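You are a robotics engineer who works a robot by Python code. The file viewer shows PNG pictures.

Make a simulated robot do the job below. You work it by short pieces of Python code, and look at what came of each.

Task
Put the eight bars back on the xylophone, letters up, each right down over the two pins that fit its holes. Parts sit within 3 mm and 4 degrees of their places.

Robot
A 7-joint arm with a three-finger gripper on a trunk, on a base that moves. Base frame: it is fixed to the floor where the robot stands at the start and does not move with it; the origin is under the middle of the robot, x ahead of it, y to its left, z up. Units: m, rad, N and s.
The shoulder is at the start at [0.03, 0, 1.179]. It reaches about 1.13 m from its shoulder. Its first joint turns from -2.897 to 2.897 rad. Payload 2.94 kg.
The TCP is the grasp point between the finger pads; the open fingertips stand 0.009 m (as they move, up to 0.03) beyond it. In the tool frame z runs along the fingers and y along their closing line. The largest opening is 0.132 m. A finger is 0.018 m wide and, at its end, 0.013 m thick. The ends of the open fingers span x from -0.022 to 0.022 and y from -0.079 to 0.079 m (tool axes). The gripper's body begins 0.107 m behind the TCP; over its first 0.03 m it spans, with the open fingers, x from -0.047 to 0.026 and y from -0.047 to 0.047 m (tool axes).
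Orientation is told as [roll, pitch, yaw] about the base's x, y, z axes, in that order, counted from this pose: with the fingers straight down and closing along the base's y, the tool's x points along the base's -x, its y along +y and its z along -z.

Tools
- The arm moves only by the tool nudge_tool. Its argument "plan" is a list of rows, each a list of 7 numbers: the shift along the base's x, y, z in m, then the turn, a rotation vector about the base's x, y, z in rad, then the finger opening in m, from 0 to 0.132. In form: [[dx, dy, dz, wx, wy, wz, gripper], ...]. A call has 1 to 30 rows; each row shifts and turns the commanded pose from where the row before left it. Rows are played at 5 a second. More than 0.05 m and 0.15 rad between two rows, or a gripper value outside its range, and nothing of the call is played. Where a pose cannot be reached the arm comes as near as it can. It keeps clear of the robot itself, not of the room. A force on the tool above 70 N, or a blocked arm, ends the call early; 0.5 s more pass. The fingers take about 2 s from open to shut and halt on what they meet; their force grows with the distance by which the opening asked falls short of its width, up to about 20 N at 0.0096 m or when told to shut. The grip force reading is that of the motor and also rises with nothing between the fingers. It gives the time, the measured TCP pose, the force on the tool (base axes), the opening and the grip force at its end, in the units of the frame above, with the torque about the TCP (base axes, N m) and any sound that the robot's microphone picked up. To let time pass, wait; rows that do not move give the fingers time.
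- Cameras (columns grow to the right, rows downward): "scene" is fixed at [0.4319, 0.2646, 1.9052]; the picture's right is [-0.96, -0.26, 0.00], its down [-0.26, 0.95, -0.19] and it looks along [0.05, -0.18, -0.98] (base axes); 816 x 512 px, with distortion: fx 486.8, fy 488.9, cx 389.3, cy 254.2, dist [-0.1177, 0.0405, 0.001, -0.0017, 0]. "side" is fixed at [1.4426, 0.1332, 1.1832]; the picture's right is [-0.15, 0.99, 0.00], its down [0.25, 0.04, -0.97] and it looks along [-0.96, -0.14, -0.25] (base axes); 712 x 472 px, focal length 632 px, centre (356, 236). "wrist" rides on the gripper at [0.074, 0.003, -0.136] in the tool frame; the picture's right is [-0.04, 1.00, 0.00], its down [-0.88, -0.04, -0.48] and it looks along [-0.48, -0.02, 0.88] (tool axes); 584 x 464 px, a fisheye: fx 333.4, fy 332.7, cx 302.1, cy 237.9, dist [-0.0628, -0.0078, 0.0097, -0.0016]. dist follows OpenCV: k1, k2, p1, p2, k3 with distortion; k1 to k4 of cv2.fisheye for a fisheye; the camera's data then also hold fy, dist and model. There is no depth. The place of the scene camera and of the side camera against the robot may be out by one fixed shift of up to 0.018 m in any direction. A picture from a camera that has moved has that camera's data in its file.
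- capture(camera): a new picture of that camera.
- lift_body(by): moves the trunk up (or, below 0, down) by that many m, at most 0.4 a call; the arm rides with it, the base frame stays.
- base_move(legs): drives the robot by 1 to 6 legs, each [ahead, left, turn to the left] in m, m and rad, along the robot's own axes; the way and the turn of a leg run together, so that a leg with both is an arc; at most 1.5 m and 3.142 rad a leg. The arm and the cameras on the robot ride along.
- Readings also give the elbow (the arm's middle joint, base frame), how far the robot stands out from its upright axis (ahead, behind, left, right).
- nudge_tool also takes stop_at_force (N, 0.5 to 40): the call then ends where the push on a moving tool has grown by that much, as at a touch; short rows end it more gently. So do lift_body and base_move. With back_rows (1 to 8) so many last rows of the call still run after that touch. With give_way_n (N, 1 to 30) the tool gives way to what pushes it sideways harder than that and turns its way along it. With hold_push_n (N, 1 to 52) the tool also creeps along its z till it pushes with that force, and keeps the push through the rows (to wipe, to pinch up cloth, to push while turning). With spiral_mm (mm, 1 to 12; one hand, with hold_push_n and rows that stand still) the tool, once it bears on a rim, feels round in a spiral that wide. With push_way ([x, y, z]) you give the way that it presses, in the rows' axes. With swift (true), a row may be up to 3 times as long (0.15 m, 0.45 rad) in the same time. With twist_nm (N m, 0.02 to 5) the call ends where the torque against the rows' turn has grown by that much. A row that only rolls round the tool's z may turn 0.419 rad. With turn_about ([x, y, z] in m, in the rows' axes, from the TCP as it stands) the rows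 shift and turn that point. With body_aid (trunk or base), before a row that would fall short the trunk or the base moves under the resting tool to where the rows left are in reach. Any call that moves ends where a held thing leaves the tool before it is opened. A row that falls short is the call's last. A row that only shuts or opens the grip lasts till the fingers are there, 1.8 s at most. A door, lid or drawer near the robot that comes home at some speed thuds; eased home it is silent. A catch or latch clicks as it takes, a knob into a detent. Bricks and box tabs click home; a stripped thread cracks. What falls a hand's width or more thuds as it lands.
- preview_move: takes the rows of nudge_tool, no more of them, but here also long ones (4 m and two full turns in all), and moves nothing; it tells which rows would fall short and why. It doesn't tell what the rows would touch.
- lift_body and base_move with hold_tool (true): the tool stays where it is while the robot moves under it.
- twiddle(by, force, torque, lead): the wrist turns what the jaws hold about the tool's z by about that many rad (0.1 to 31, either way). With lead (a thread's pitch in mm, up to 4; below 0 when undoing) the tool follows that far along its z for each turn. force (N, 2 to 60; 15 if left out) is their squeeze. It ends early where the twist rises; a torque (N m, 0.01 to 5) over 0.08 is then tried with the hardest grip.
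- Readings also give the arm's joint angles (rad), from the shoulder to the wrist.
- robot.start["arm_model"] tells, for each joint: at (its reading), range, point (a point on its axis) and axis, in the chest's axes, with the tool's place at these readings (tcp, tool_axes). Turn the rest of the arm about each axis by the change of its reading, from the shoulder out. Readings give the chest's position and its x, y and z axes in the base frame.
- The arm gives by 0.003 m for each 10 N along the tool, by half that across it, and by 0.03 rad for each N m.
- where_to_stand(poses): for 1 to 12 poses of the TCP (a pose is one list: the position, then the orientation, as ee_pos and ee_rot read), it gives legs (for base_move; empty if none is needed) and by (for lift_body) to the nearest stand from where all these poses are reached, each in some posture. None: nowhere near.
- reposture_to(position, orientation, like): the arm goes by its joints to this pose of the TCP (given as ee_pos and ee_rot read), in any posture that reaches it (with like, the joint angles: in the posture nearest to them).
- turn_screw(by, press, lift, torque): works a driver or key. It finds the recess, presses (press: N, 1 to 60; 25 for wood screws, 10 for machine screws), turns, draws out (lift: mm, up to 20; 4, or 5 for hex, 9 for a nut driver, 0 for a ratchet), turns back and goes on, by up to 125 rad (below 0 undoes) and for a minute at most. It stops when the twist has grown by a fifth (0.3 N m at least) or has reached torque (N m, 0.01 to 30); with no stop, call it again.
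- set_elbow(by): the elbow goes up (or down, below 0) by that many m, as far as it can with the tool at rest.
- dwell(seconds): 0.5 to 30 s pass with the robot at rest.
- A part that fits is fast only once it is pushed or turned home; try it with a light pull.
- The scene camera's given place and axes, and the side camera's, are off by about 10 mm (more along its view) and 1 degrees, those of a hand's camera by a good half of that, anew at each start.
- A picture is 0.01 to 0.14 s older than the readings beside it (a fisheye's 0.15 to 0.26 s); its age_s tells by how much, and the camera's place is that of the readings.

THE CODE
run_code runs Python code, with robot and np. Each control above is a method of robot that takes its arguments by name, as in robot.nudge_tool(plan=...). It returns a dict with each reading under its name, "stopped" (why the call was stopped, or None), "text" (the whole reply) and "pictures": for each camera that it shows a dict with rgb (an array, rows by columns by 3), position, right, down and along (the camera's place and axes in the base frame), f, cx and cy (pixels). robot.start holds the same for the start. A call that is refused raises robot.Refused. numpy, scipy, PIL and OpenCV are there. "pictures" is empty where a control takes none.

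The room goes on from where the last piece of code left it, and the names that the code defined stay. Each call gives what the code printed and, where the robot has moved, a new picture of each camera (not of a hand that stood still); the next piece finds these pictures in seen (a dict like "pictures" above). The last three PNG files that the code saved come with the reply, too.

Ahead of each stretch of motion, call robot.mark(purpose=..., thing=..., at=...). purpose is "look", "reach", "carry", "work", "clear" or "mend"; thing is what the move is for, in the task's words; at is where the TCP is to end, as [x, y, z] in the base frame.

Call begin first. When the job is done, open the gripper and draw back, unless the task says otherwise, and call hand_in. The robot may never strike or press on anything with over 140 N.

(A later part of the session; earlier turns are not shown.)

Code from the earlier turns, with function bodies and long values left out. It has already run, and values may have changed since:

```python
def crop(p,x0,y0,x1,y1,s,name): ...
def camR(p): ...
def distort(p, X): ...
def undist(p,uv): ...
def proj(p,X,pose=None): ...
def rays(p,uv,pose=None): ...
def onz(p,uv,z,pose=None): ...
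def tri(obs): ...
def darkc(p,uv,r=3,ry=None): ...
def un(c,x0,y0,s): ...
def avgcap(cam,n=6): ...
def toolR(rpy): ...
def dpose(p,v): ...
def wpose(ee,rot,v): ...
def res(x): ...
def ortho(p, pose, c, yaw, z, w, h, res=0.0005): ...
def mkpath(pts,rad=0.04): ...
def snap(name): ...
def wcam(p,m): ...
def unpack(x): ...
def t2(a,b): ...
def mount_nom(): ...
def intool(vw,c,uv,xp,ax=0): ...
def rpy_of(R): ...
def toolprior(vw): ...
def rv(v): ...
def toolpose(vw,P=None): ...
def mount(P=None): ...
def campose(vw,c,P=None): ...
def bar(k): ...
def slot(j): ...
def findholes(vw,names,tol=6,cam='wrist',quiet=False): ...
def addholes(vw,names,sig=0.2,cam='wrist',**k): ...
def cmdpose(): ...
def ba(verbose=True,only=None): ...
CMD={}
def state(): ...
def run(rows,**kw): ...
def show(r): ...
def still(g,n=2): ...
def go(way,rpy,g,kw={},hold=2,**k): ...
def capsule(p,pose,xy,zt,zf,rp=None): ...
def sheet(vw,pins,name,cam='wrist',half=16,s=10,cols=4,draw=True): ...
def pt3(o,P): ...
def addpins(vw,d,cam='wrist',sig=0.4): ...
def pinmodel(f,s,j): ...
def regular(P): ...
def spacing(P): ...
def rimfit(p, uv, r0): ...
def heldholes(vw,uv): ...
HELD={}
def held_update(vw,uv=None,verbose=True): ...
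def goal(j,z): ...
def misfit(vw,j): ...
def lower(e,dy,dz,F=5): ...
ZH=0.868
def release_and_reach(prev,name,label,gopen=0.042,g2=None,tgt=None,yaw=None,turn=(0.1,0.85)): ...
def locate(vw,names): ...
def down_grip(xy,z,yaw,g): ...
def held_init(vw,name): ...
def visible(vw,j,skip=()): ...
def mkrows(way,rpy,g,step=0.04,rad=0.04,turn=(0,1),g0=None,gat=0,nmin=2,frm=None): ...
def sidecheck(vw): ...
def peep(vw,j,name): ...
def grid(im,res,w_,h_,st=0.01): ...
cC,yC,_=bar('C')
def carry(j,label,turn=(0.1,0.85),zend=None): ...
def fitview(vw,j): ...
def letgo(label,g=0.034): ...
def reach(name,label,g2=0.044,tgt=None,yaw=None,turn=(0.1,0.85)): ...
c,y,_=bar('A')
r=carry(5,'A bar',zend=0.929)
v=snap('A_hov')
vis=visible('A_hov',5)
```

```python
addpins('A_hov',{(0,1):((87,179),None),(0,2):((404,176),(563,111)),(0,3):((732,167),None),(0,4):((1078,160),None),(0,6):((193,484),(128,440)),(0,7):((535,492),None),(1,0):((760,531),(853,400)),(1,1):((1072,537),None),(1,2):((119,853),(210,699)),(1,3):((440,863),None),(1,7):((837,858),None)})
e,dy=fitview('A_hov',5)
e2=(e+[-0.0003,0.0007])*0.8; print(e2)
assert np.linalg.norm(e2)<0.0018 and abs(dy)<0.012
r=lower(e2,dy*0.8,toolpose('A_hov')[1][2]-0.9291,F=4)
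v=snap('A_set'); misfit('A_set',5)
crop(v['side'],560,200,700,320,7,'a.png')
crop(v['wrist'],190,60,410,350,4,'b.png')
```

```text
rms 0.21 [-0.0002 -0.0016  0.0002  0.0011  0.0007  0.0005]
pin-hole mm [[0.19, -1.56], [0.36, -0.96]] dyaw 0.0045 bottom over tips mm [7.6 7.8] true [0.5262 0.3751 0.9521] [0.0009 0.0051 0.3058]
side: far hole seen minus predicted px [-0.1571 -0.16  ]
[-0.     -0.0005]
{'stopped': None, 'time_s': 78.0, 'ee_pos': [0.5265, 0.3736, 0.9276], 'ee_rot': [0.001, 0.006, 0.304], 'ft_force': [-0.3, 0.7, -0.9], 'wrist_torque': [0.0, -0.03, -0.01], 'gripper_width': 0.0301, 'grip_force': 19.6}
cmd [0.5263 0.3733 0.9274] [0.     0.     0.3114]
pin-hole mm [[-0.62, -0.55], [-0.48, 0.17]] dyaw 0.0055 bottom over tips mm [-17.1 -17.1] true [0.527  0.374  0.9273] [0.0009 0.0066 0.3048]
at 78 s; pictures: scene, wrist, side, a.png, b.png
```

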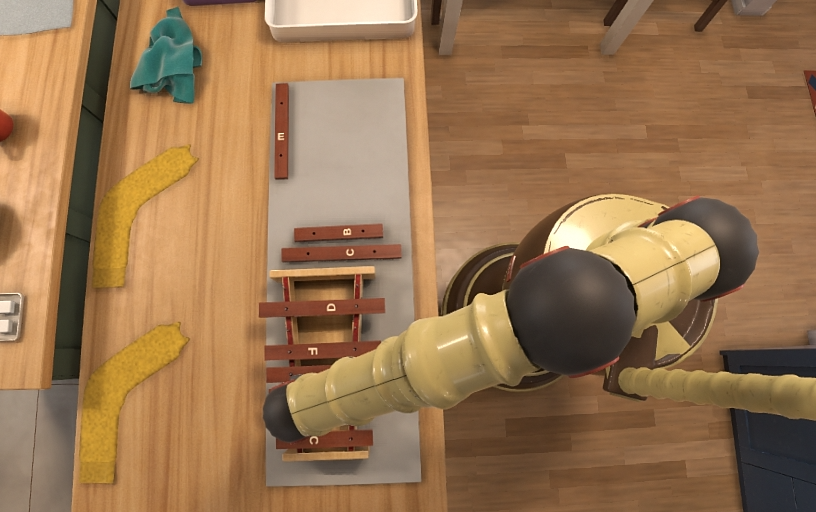

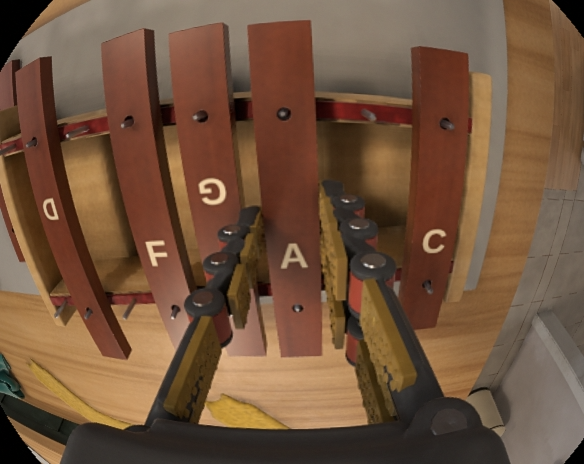

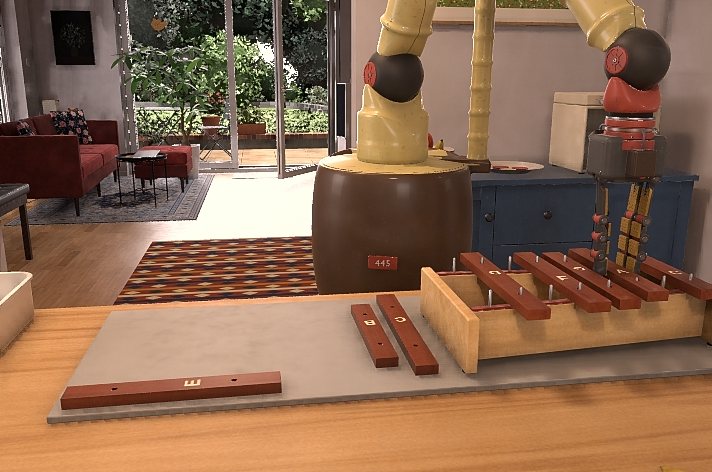

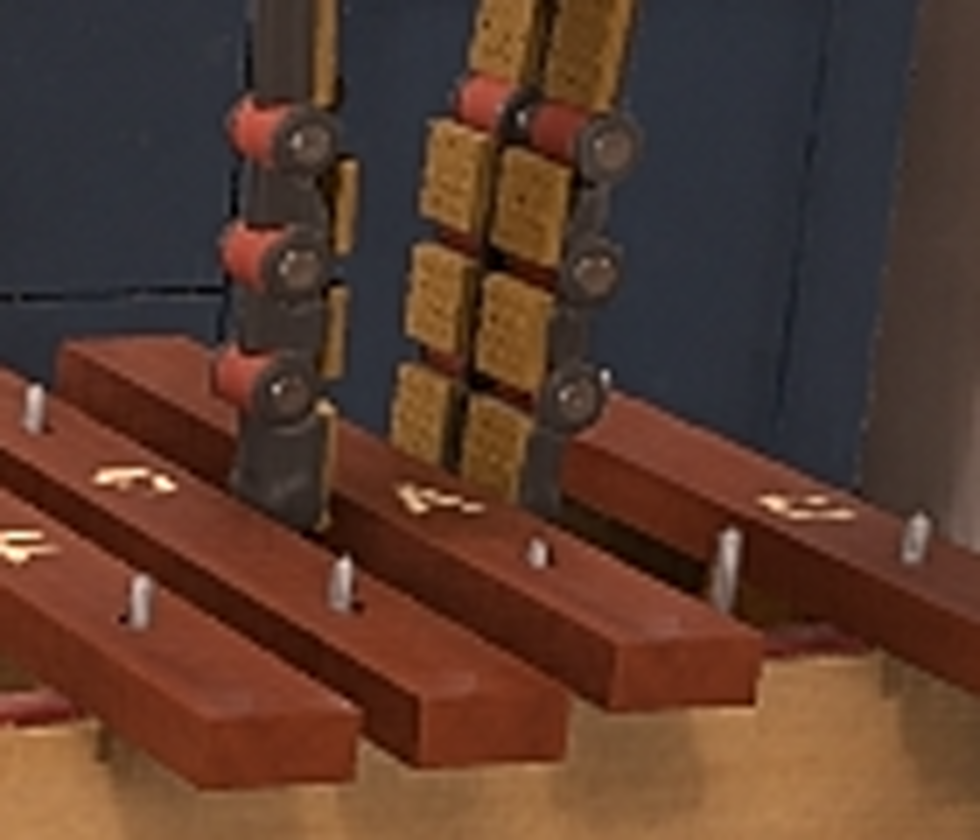

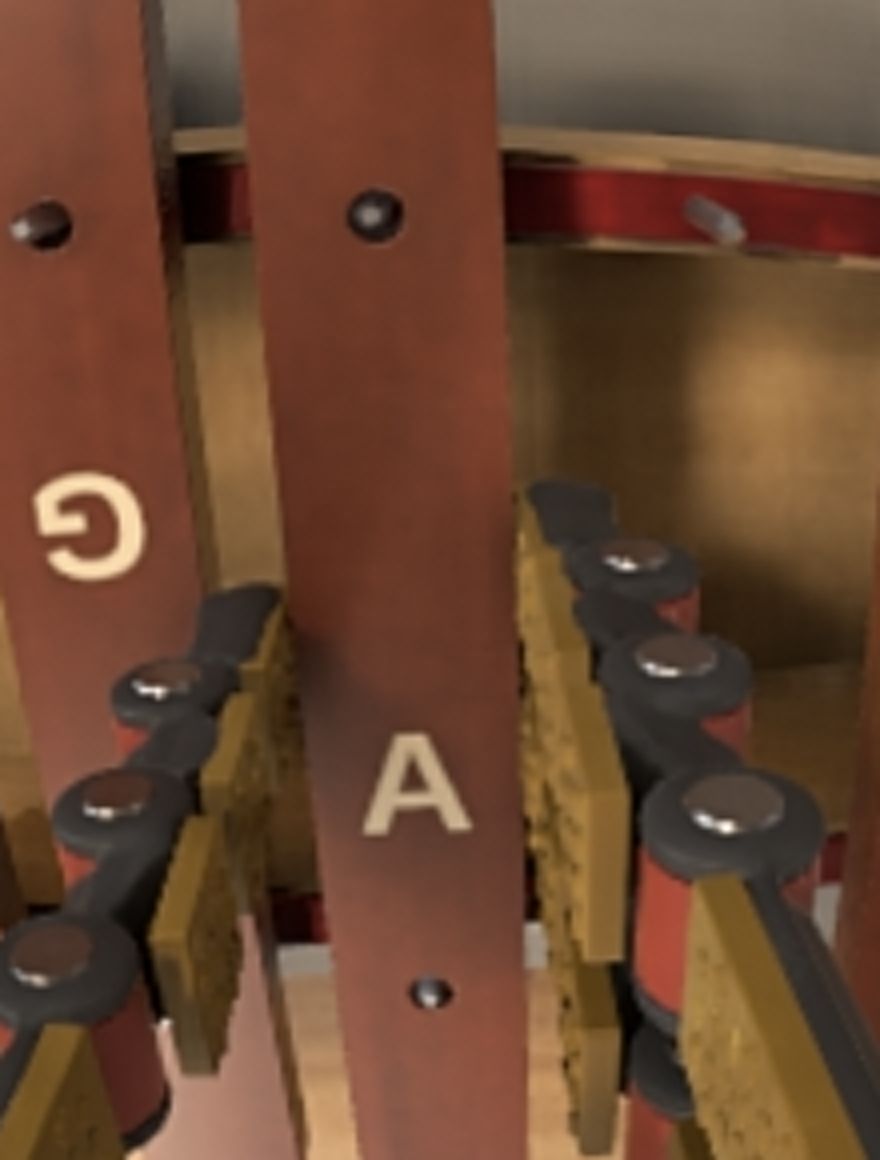

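```python
r=letgo('A bar')
v=snap('A_rel'); crop(v['side'],560,200,700,320,7,'a.png')
assert np.abs(r['mean force']).max()<2.5
c,y,_=bar('B'); uB=np.array([np.cos(y),np.sin(y)]); wB=np.array([-uB[1],uB[0]])
print('gap',(cC-c)@np.array([-np.sin(yC),np.cos(yC)])-0.03)
tB=c-0.002*wB+[0.0004,0.0003]
r=reach('B','B bar',g2=0.038,tgt=tB,yaw=y+0.002)
v=snap('B_above'); locate('B_above','BCE'); R,t=toolpose('B_above'); print((t[:2]-c)@uB,(t[:2]-c)@wB,(np.array(r['ee_pos'][:2])-c)@wB,y)
crop(v['side'],325,260,425,380,8,'b.png')
```

```text
{'stopped': None, 'time_s': 78.8, 'ee_pos': [0.5276, 0.3729, 0.9283], 'ee_rot': [0.001, 0.006, 0.314], 'ft_force': [0.1, 0.2, 2.8], 'wrist_torque': [-0.05, -0.06, 0.01], 'gripper_width': 0.034, 'grip_force': 0.1}
{'mean force': [-0.26, 0.3, 0.14]}
cmd [0.5263 0.3733 0.9274] [0.     0.     0.3114]
gap 0.017328533049629904
{'stopped': None, 'time_s': 82.5, 'ee_pos': [0.6047, 0.0285, 0.8682], 'ee_rot': [0.002, 0.003, 0.318], 'ft_force': [-0.3, -0.5, 0.4], 'wrist_torque': [-0.02, -0.01, 0.03], 'gripper_width': 0.0386, 'grip_force': 0.0}
{'mean force': [-0.09, 0.11, -0.28]}
cmd [0.6045 0.0295 0.868 ] [0.     0.     0.3203]
{'B0': [-0.1, 0.0], 'B1': [-0.2, -0.1], 'C0': [0.3, -0.0], 'E0': [0.1, 0.1], 'E1': [0.0, 0.0]}
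true [0.6047 0.0289 0.8692] [0.0008 0.004  0.3183] [-0.0004  0.0002 -0.     -0.0002  0.0006  0.0008]
0.00043362844818177384 -0.002486537980589999 -0.002871681492309522 0.3183394971120789
at 83 s; pictures: scene, wrist, side, a.png, b.png
```

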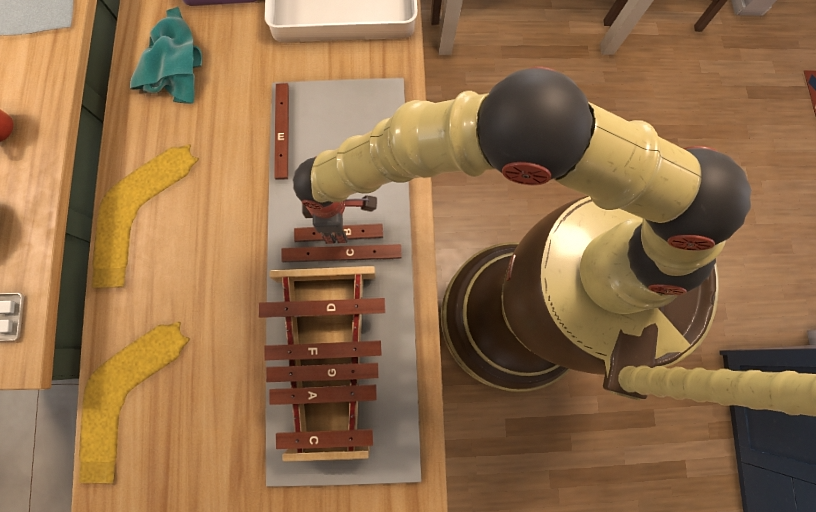

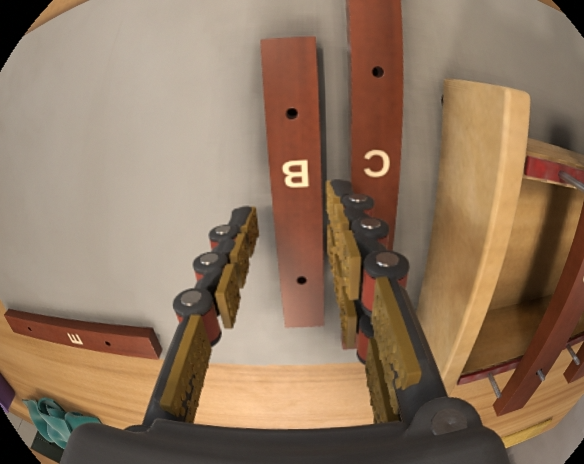

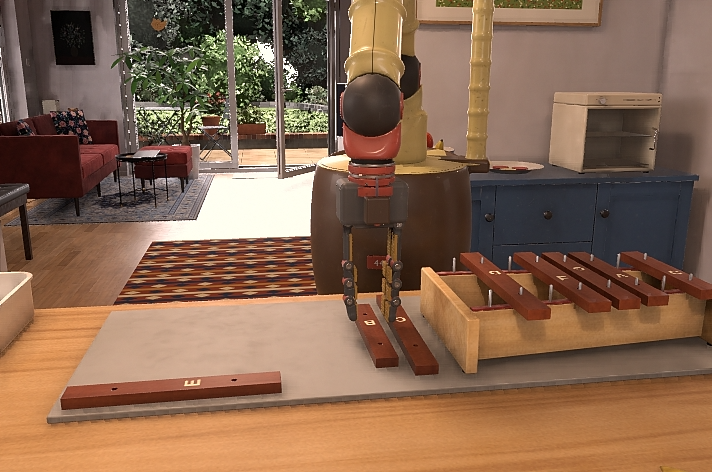

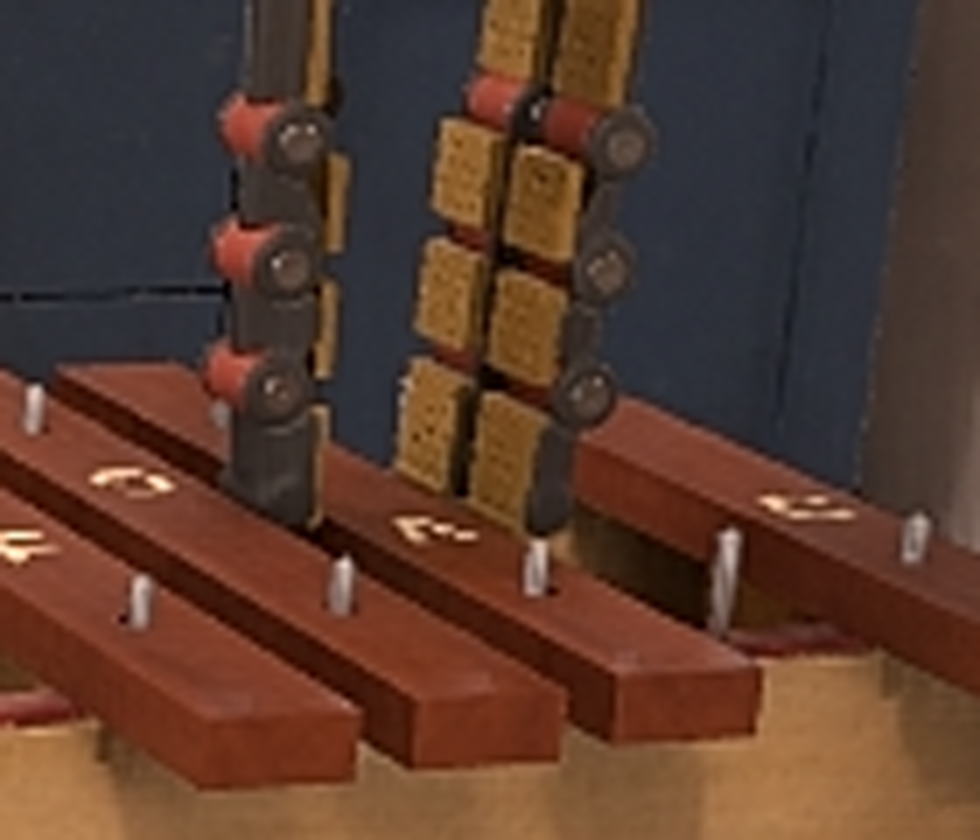

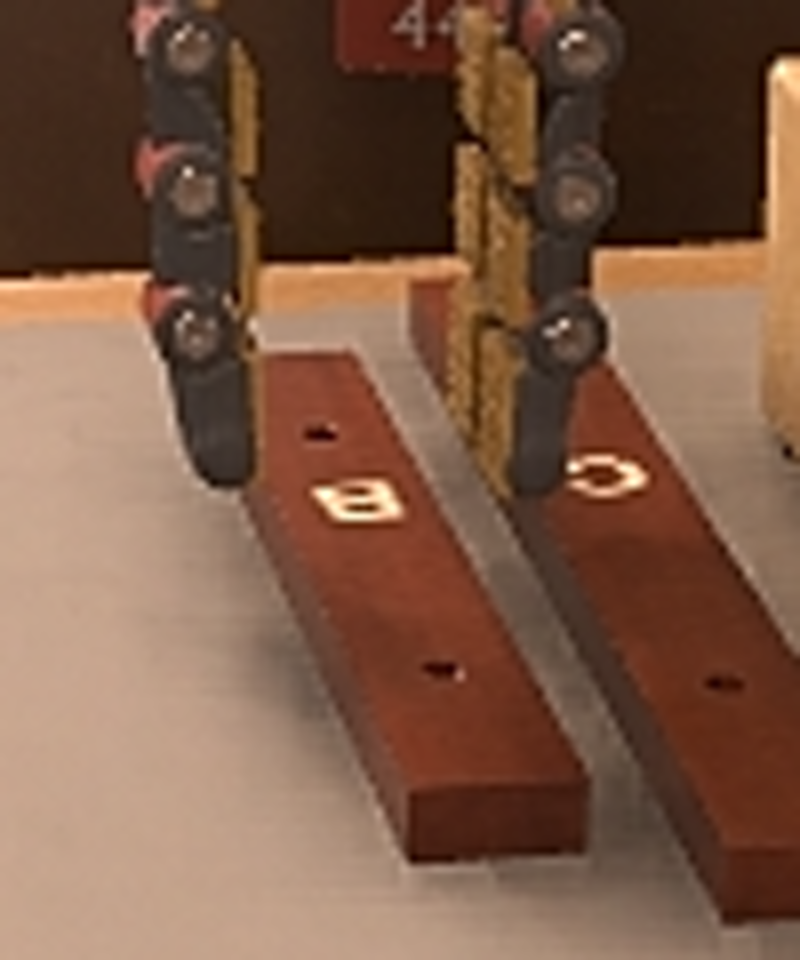

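```python
r=run(mkrows([[*(tB+0.0003*wB),0.8425]],None,0.038,step=0.008),stop_at_force=4)
assert not r['stopped'] and r['ft_force'][2]<3
r=run(still(0.0,1))
v=snap('B_grip'); locate('B_grip','CE'); held_init('B_grip','B')
assert abs(r['gripper_width']-0.03)<0.002
r=carry(6,'B bar',zend=0.929)
v=snap('B_hov'); held_update('B_hov'); misfit('B_hov',6)
vis=visible('B_hov',6); sheet('B_hov',vis,'a.png',draw=False); sheet('B_hov',vis,'b.png')
sidecheck('B_hov'); peep('B_hov',6,'c.png')
```

```text
{'stopped': None, 'time_s': 84.2, 'ee_pos': [0.6045, 0.0297, 0.8432], 'ee_rot': [0.002, 0.003, 0.318], 'ft_force': [0.3, 0.4, 0.0], 'wrist_torque': [0.01, 0.01, 0.0], 'gripper_width': 0.0386, 'grip_force': 0.0}
cmd [0.6044 0.0298 0.8425] [0.     0.     0.3203]
{'stopped': None, 'time_s': 85.2, 'ee_pos': [0.6048, 0.0294, 0.8435], 'ee_rot': [0.0, 0.003, 0.318], 'ft_force': [-0.4, -1.2, -0.6], 'wrist_torque': [-0.02, -0.04, 0.03], 'gripper_width': 0.0299, 'grip_force': 19.7}
{'mean force': [-0.02, -0.11, -0.05]}
cmd [0.6044 0.0298 0.8425] [0.     0.     0.3203]
{'C0': [0.0, 0.0], 'E0': [-0.0, 0.0], 'E1': [0.0, -0.0]}
true [0.605  0.0298 0.8437] [-0.0002  0.0035  0.3181] [-0.0003 -0.0002 -0.0001  0.      0.0004  0.0003]
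held [ 0.0565 -0.0002  0.0214 -0.0547 -0.0003  0.021 ] spacing 0.1112 shift px [ 0.08  0.35 -0.19  0.09]
held [ 0.0565 -0.0002  0.0214 -0.0547 -0.0003  0.021 ] spacing 0.1112 shift px [-0.01 -0.01  0.    0.  ]
up [ 0.0035 -0.0002 -1.    ]
{'stopped': None, 'time_s': 89.2, 'ee_pos': [0.5143, 0.4162, 0.9502], 'ee_rot': [-0.001, 0.007, 0.31], 'ft_force': [0.2, -0.7, -0.4], 'wrist_torque': [-0.02, 0.01, 0.02], 'gripper_width': 0.0299, 'grip_force': 20.3}
{'mean force': [0.26, 0.12, -1.15]}
cmd [0.514  0.4151 0.9502] [0.     0.     0.3116]
held [ 0.0565 -0.0001  0.0214 -0.0546 -0.0005  0.021 ] spacing 0.1111 shift px [ 0.07 -0.06 -0.24 -0.14]
pin-hole mm [[-0.17, -0.95], [-0.01, -0.52]] dyaw 0.0033 bottom over tips mm [6.5 6.1] true [0.5143 0.416  0.9505] [-0.0012  0.0066  0.31  ]
side: far hole seen minus predicted px [ 0.33   -0.7398]
at 89 s; pictures: scene, wrist, side, a.png, b.png, c.png
```

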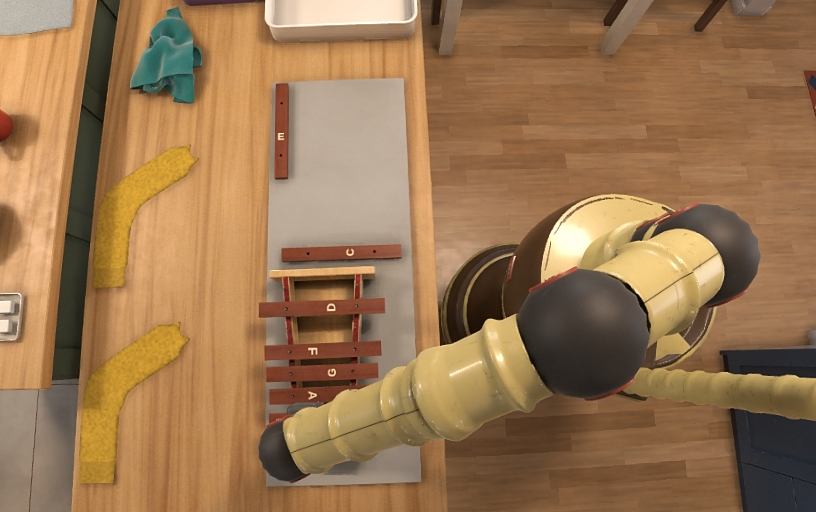

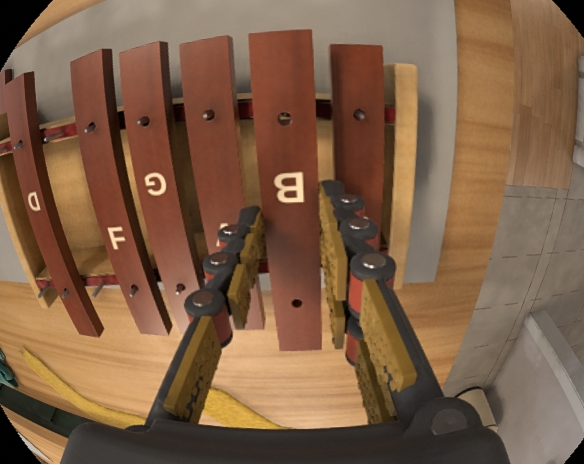

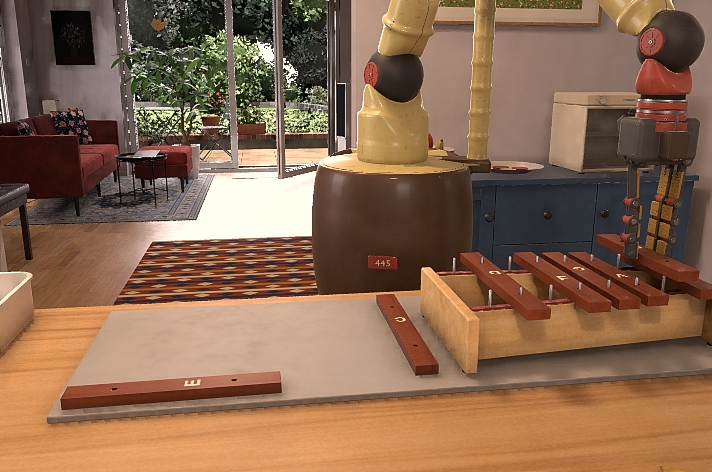

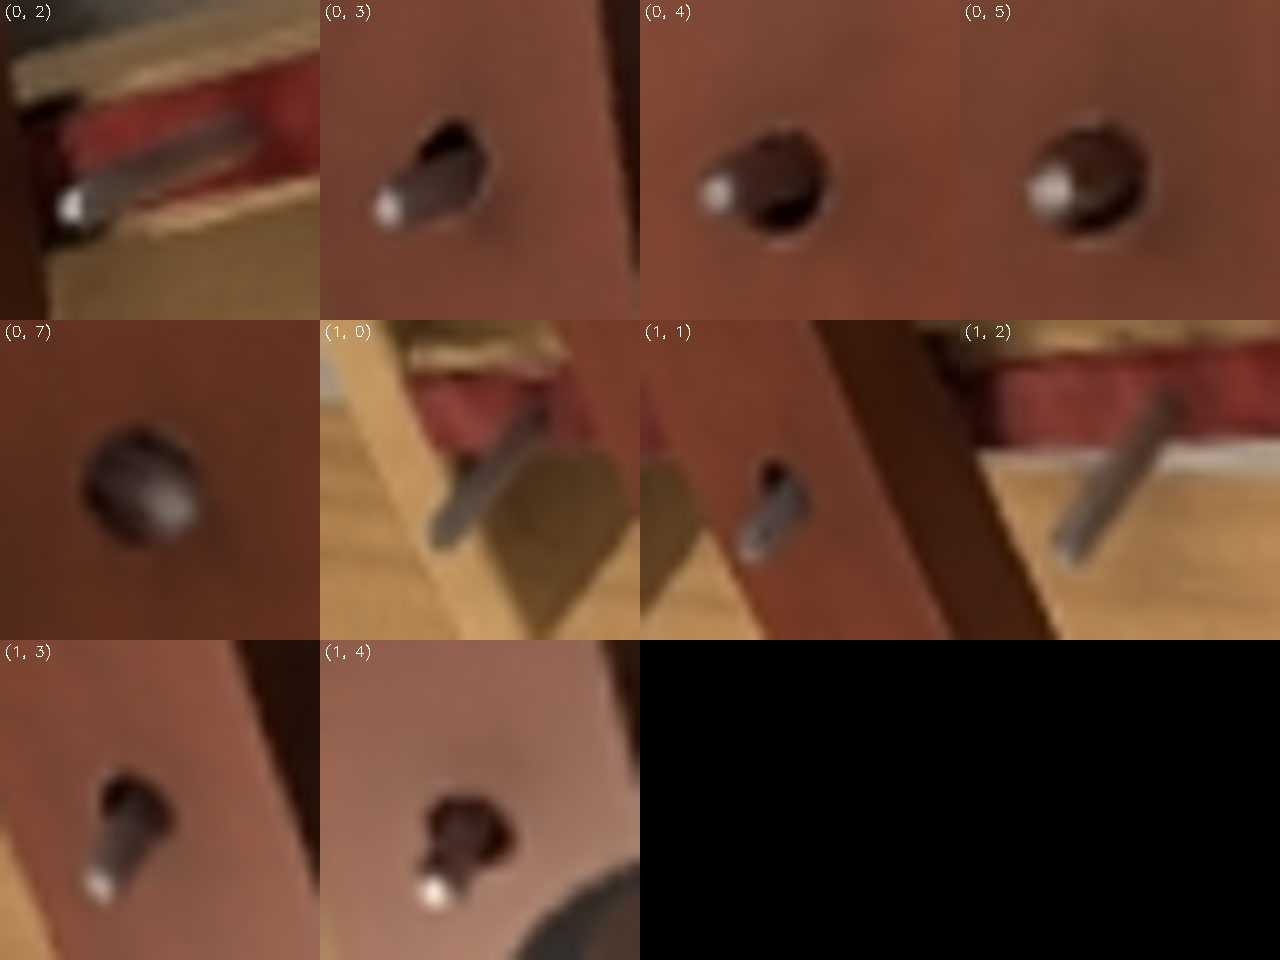

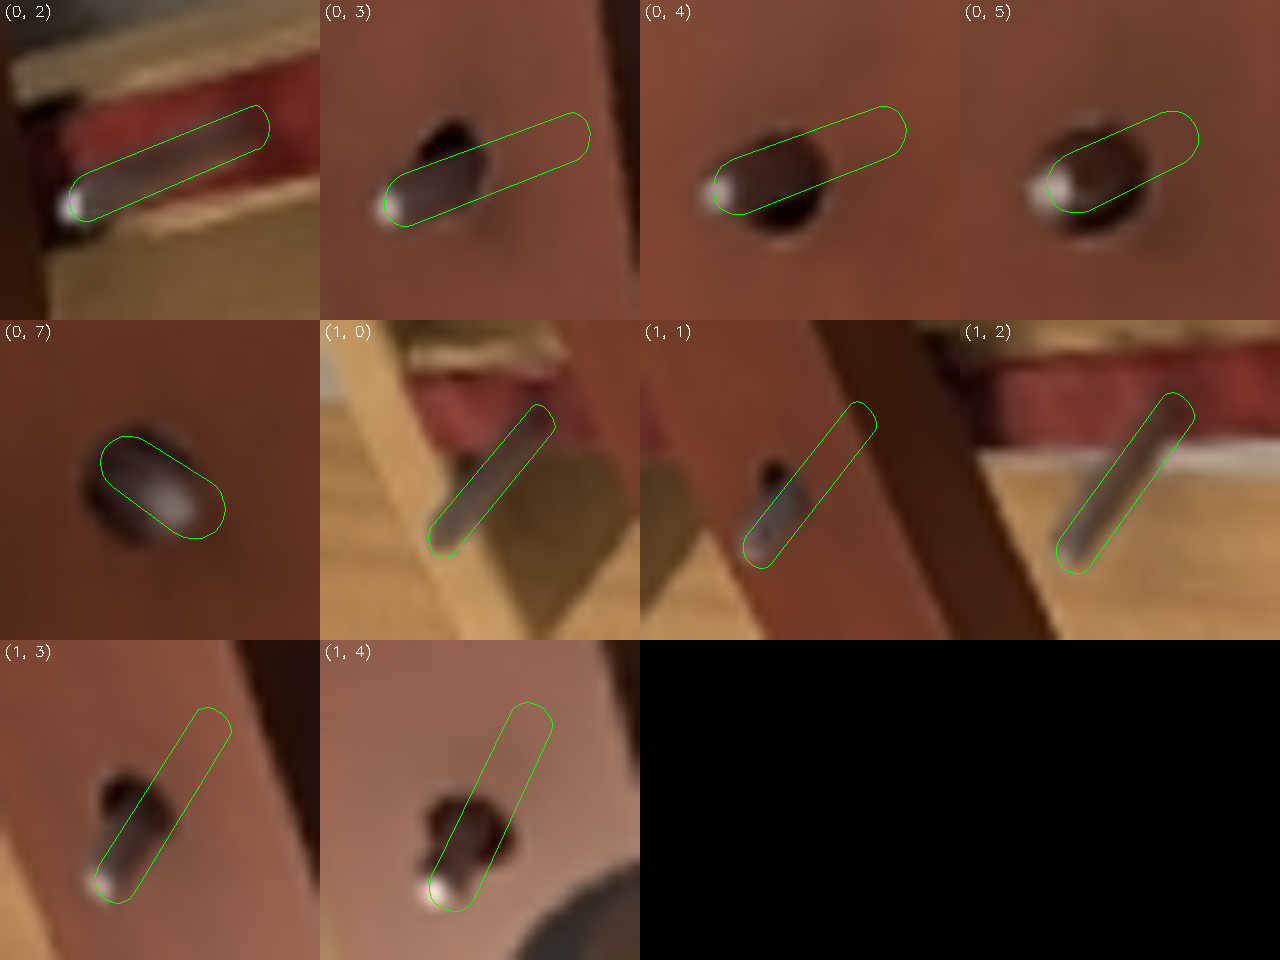

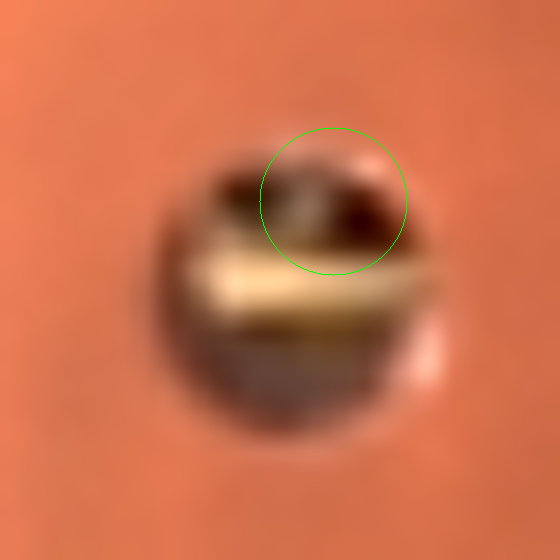

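```python
addpins('B_hov',{(0,2):((80,202),(240,132)),(0,3):((397,203),None),(0,4):((725,188),None),(0,5):((1057,187),None),(0,7):((170,505),None),(1,0):((445,534),(535,415)),(1,1):((757,544),None),(1,2):((1073,548),(1167,410)),(1,3):((105,877),None),(1,4):((441,882),None)})
e,dy=fitview('B_hov',6)
e2=(e+[-0.0004,0.0006])*0.85; print(e2)
assert np.linalg.norm(e2)<0.002 and abs(dy)<0.012
r=lower(e2,dy*0.7,toolpose('B_hov')[1][2]-0.9302,F=4)
v=snap('B_set'); misfit('B_set',6)
crop(v['side'],572,200,712,320,7,'a.png')
crop(v['wrist'],190,60,410,350,4,'b.png')
```

```text
rms 0.24 [-0.     -0.001  -0.0007 -0.0004  0.0011  0.0002]
pin-hole mm [[0.22, -2.13], [0.35, -1.63]] dyaw 0.004 bottom over tips mm [6.6 6.4] true [0.5139 0.4171 0.9507] [-0.0015  0.0057  0.3093]
side: far hole seen minus predicted px [-0.4352 -0.5782]
[-0.0001 -0.0011]
{'stopped': None, 'time_s': 91.0, 'ee_pos': [0.5146, 0.4144, 0.9296], 'ee_rot': [-0.001, 0.007, 0.31], 'ft_force': [0.0, 0.1, -0.9], 'wrist_torque': [0.0, -0.03, -0.02], 'gripper_width': 0.0299, 'grip_force': 19.8}
cmd [0.5139 0.414  0.9297] [0.     0.     0.3144]
pin-hole mm [[-0.53, 0.2], [-0.36, 0.61]] dyaw 0.0031 bottom over tips mm [-14.3 -14.6] true [0.5146 0.4148 0.9298] [-0.0003  0.0063  0.3101]
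at 91 s; pictures: scene, wrist, side, a.png, b.png
```

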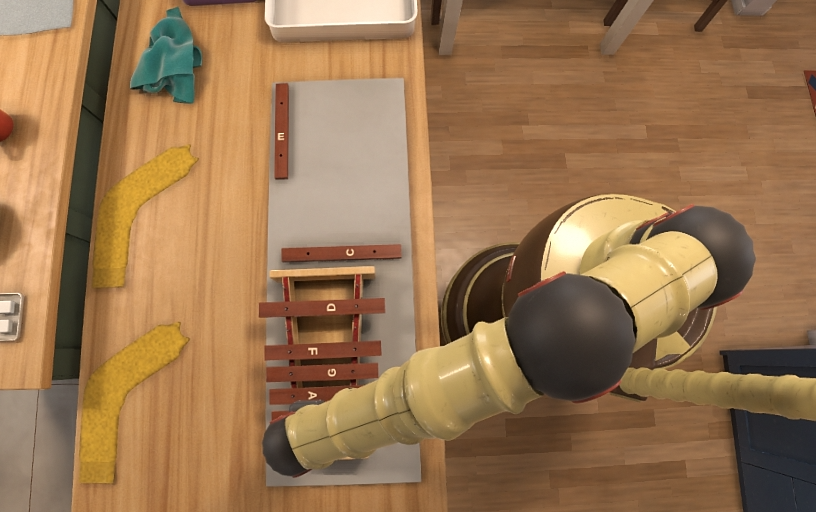

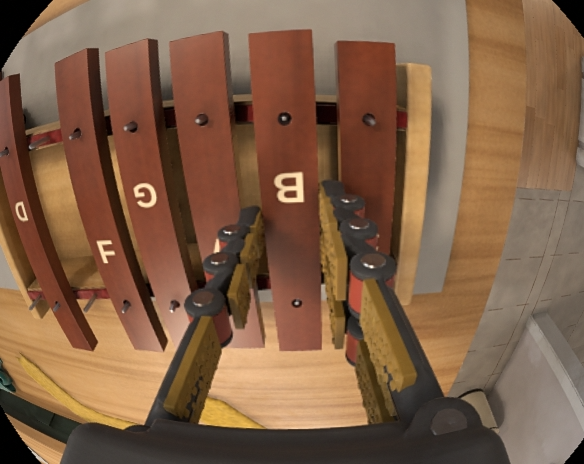

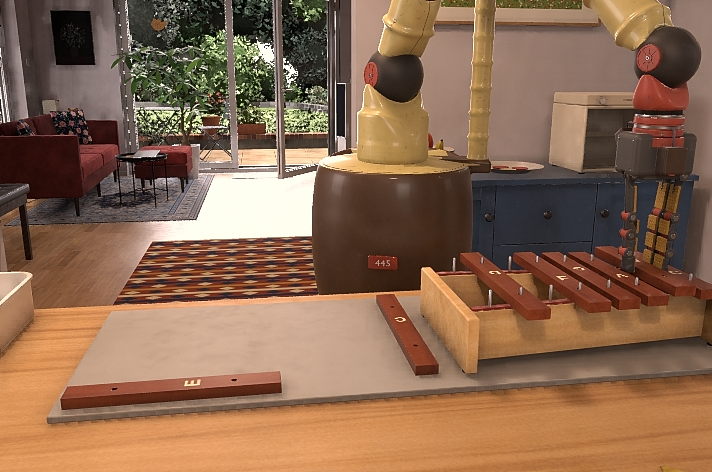

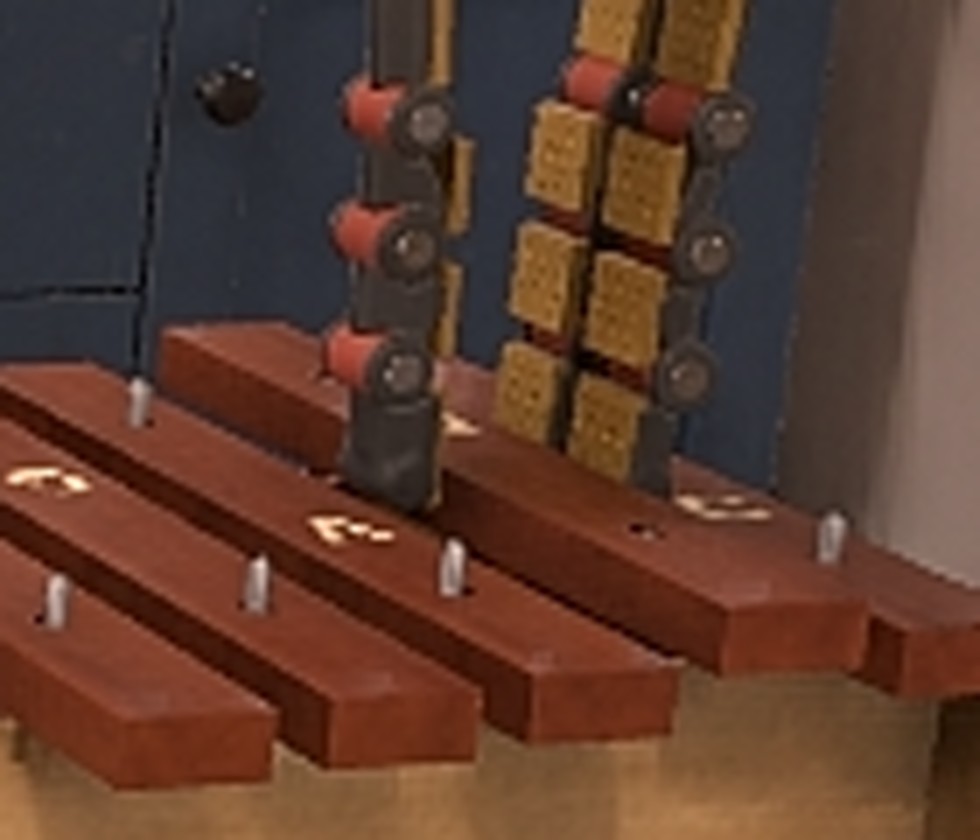

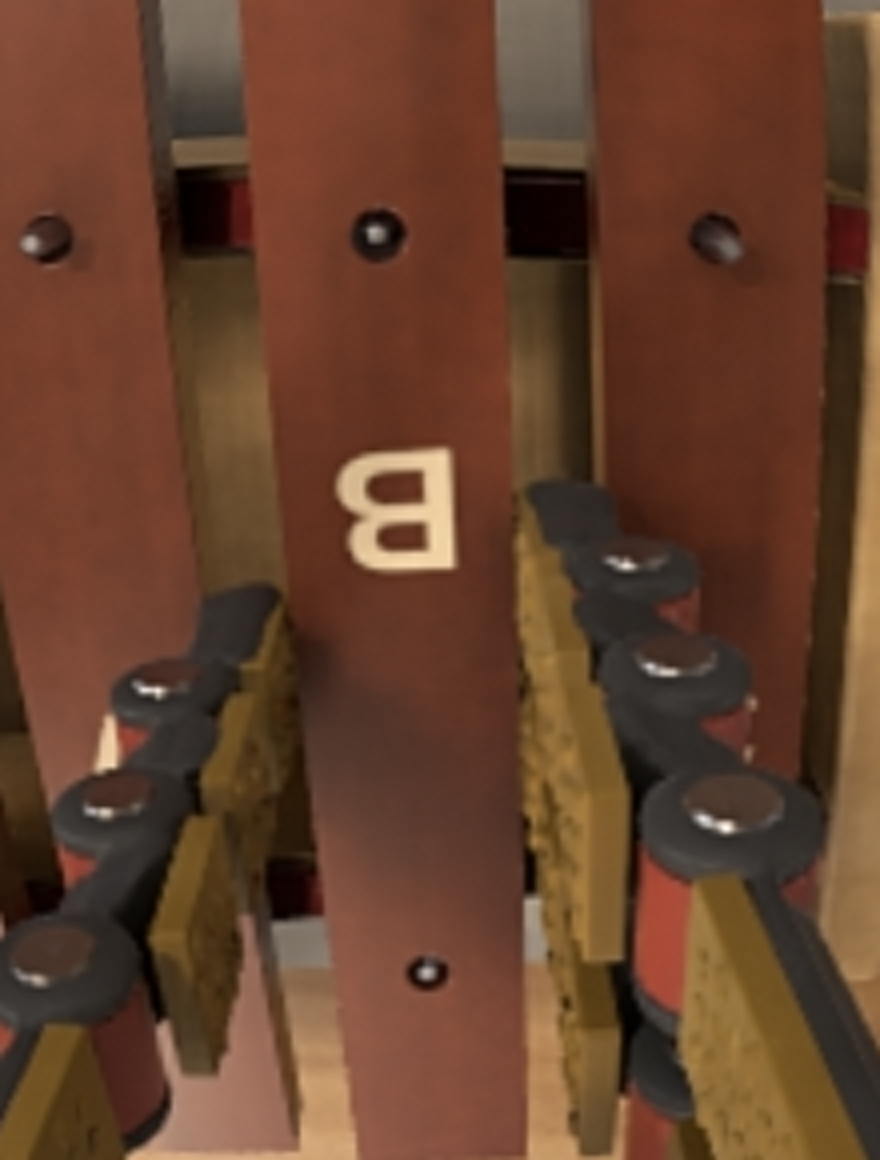

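```python
r=letgo('B bar')
v=snap('B_rel'); crop(v['side'],572,200,712,320,7,'a.png')
c,y,_=bar('E'); y-=np.pi
r=reach('E','E bar',g2=0.046,tgt=c,yaw=y,turn=(0.05,0.93))
v=snap('E_above'); findholes('E_above','E'); R,t=toolpose('E_above'); print(t,rpy_of(R),c,y)
```

```text
{'stopped': None, 'time_s': 92.0, 'ee_pos': [0.5151, 0.4143, 0.9295], 'ee_rot': [0.0, 0.008, 0.311], 'ft_force': [-1.4, -0.8, 0.5], 'wrist_torque': [0.0, 0.01, -0.02], 'gripper_width': 0.0344, 'grip_force': 0.1}
{'mean force': [0.32, -0.04, -0.35]}
cmd [0.5139 0.414  0.9297] [0.     0.     0.3144]
{'stopped': None, 'time_s': 97.7, 'ee_pos': [0.809, -0.1773, 0.8697], 'ee_rot': [-0.002, 0.005, -1.261], 'ft_force': [-0.4, -0.3, 0.3], 'wrist_torque': [0.0, 0.01, 0.01], 'gripper_width': 0.0451, 'grip_force': 0.0}
{'mean force': [0.09, 0.01, -0.08]}
cmd [ 0.8099 -0.1771  0.868 ] [ 0.      0.     -1.2564]
('E', 0) [300.7 294.6] [-1.73 -0.34] 11 True
('E', 1) [287.2  91.8] [-1.84 -0.29] 2 True
[ 0.8089 -0.1778  0.869 ] [-0.0025  0.0044 -1.2614] [ 0.8099 -0.1771] -1.256432090195187
at 98 s; pictures: scene, wrist, side, a.png
```

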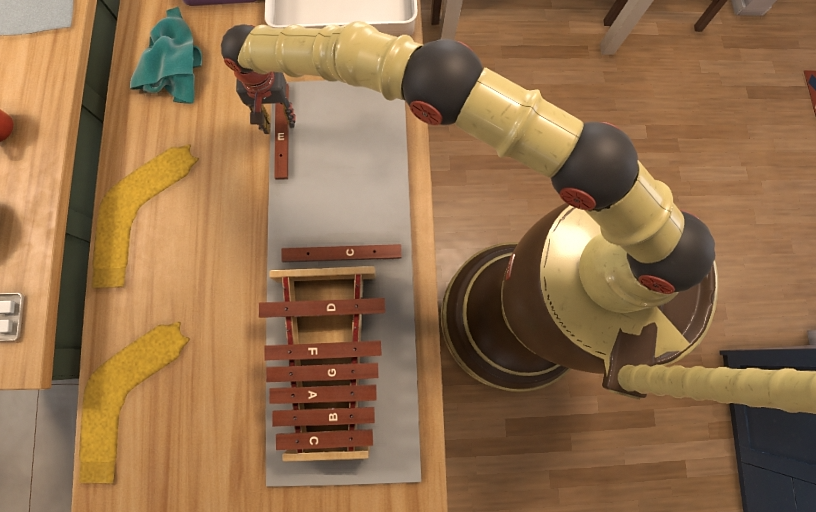

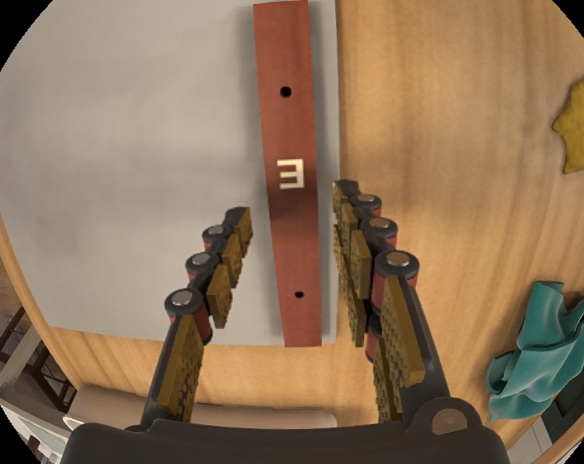

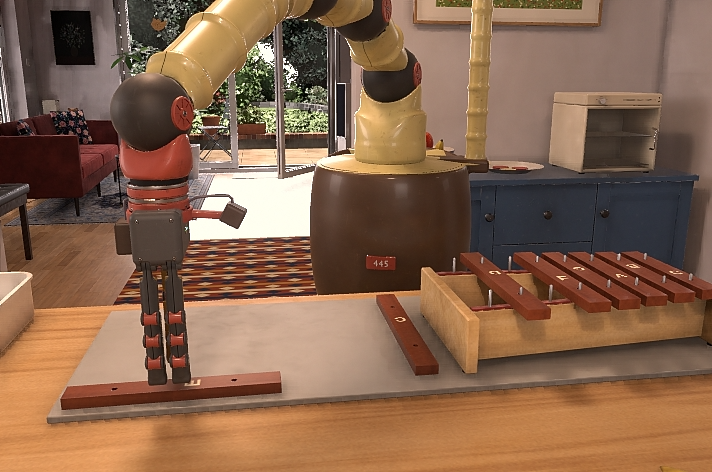

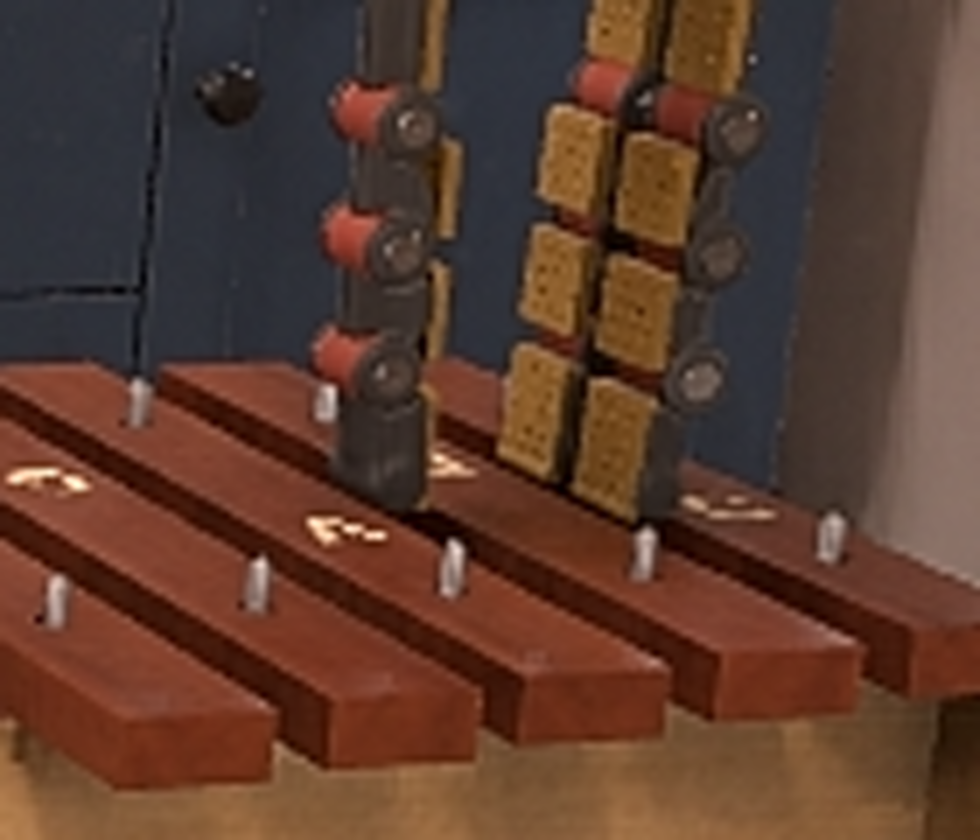

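```python
r=down_grip(c+[0,0.0003],0.8425,y+0.003,0.046)
v=snap('E_grip'); held_init('E_grip','E')
def fixspacing(vw,L):
    sp=np.linalg.norm(HELD['H'][0]-HELD['H'][1]); HELD['z']=HELD['z']+(L/sp-1)*(HELD['z'].mean()-mount()[1][2]); held_update(vw)
fixspacing('E_grip',bar('E')[2]-0.00005)
assert abs(r['gripper_width']-0.03)<0.002
r=carry(2,'E bar',turn=(0.06,0.95),zend=0.931)
v=snap('E_hov'); held_update('E_hov'); misfit('E_hov',2)
vis=visible('E_hov',2); sheet('E_hov',vis,'a.png',draw=False); sheet('E_hov',vis,'b.png')
sidecheck('E_hov'); peep('E_hov',2,'c.png')
```

```text
{'stopped': None, 'time_s': 98.8, 'ee_pos': [0.8091, -0.1779, 0.8435], 'ee_rot': [-0.004, 0.005, -1.261], 'ft_force': [-0.2, 0.6, 0.3], 'wrist_torque': [-0.02, 0.01, -0.03], 'gripper_width': 0.0451, 'grip_force': 0.1}
cmd [ 0.8099 -0.1768  0.8425] [ 0.      0.     -1.2534]
{'stopped': None, 'time_s': 100.2, 'ee_pos': [0.8094, -0.1777, 0.8435], 'ee_rot': [0.005, 0.004, -1.257], 'ft_force': [0.0, -0.1, 1.0], 'wrist_torque': [0.01, 0.02, -0.02], 'gripper_width': 0.0299, 'grip_force': 20.5}
{'mean force': [-0.04, -0.29, 0.3]}
cmd [ 0.8099 -0.1768  0.8425] [ 0.      0.     -1.2534]
held [ 0.0679 -0.      0.0208 -0.0692 -0.0003  0.0202] spacing 0.1371 shift px [ 0.31 -0.48 -0.18  0.34]
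held [ 0.0679 -0.      0.0208 -0.0692 -0.0003  0.0202] spacing 0.1371 shift px [0.   0.02 0.   0.  ]
up [ 0.0046  0.0047 -1.    ]
held [ 0.0679 -0.      0.0201 -0.0686 -0.0003  0.0195] spacing 0.1365 shift px [ 0. -0.  0.  0.]
{'stopped': None, 'time_s': 105.3, 'ee_pos': [0.5657, 0.2503, 0.9507], 'ee_rot': [0.004, 0.001, 0.312], 'ft_force': [0.0, 0.0, -1.5], 'wrist_torque': [0.01, -0.04, 0.03], 'gripper_width': 0.0299, 'grip_force': 20.2}
{'mean force': [0.28, -0.1, -0.95]}
cmd [0.5656 0.2506 0.9489] [0.     0.     0.3123]
held [ 0.0679 -0.      0.0201 -0.0686 -0.0004  0.0195] spacing 0.1365 shift px [-0.05 -0.04 -0.19 -0.02]
pin-hole mm [[-0.03, -0.28], [0.05, -0.07]] dyaw 0.0013 bottom over tips mm [6.9 7.3] true [0.5656 0.2508 0.95  ] [0.004  0.0015 0.3117]
side: far hole seen minus predicted px [ 0.2077 -0.6254]
at 105 s; pictures: scene, wrist, side, a.png, b.png, c.png
```

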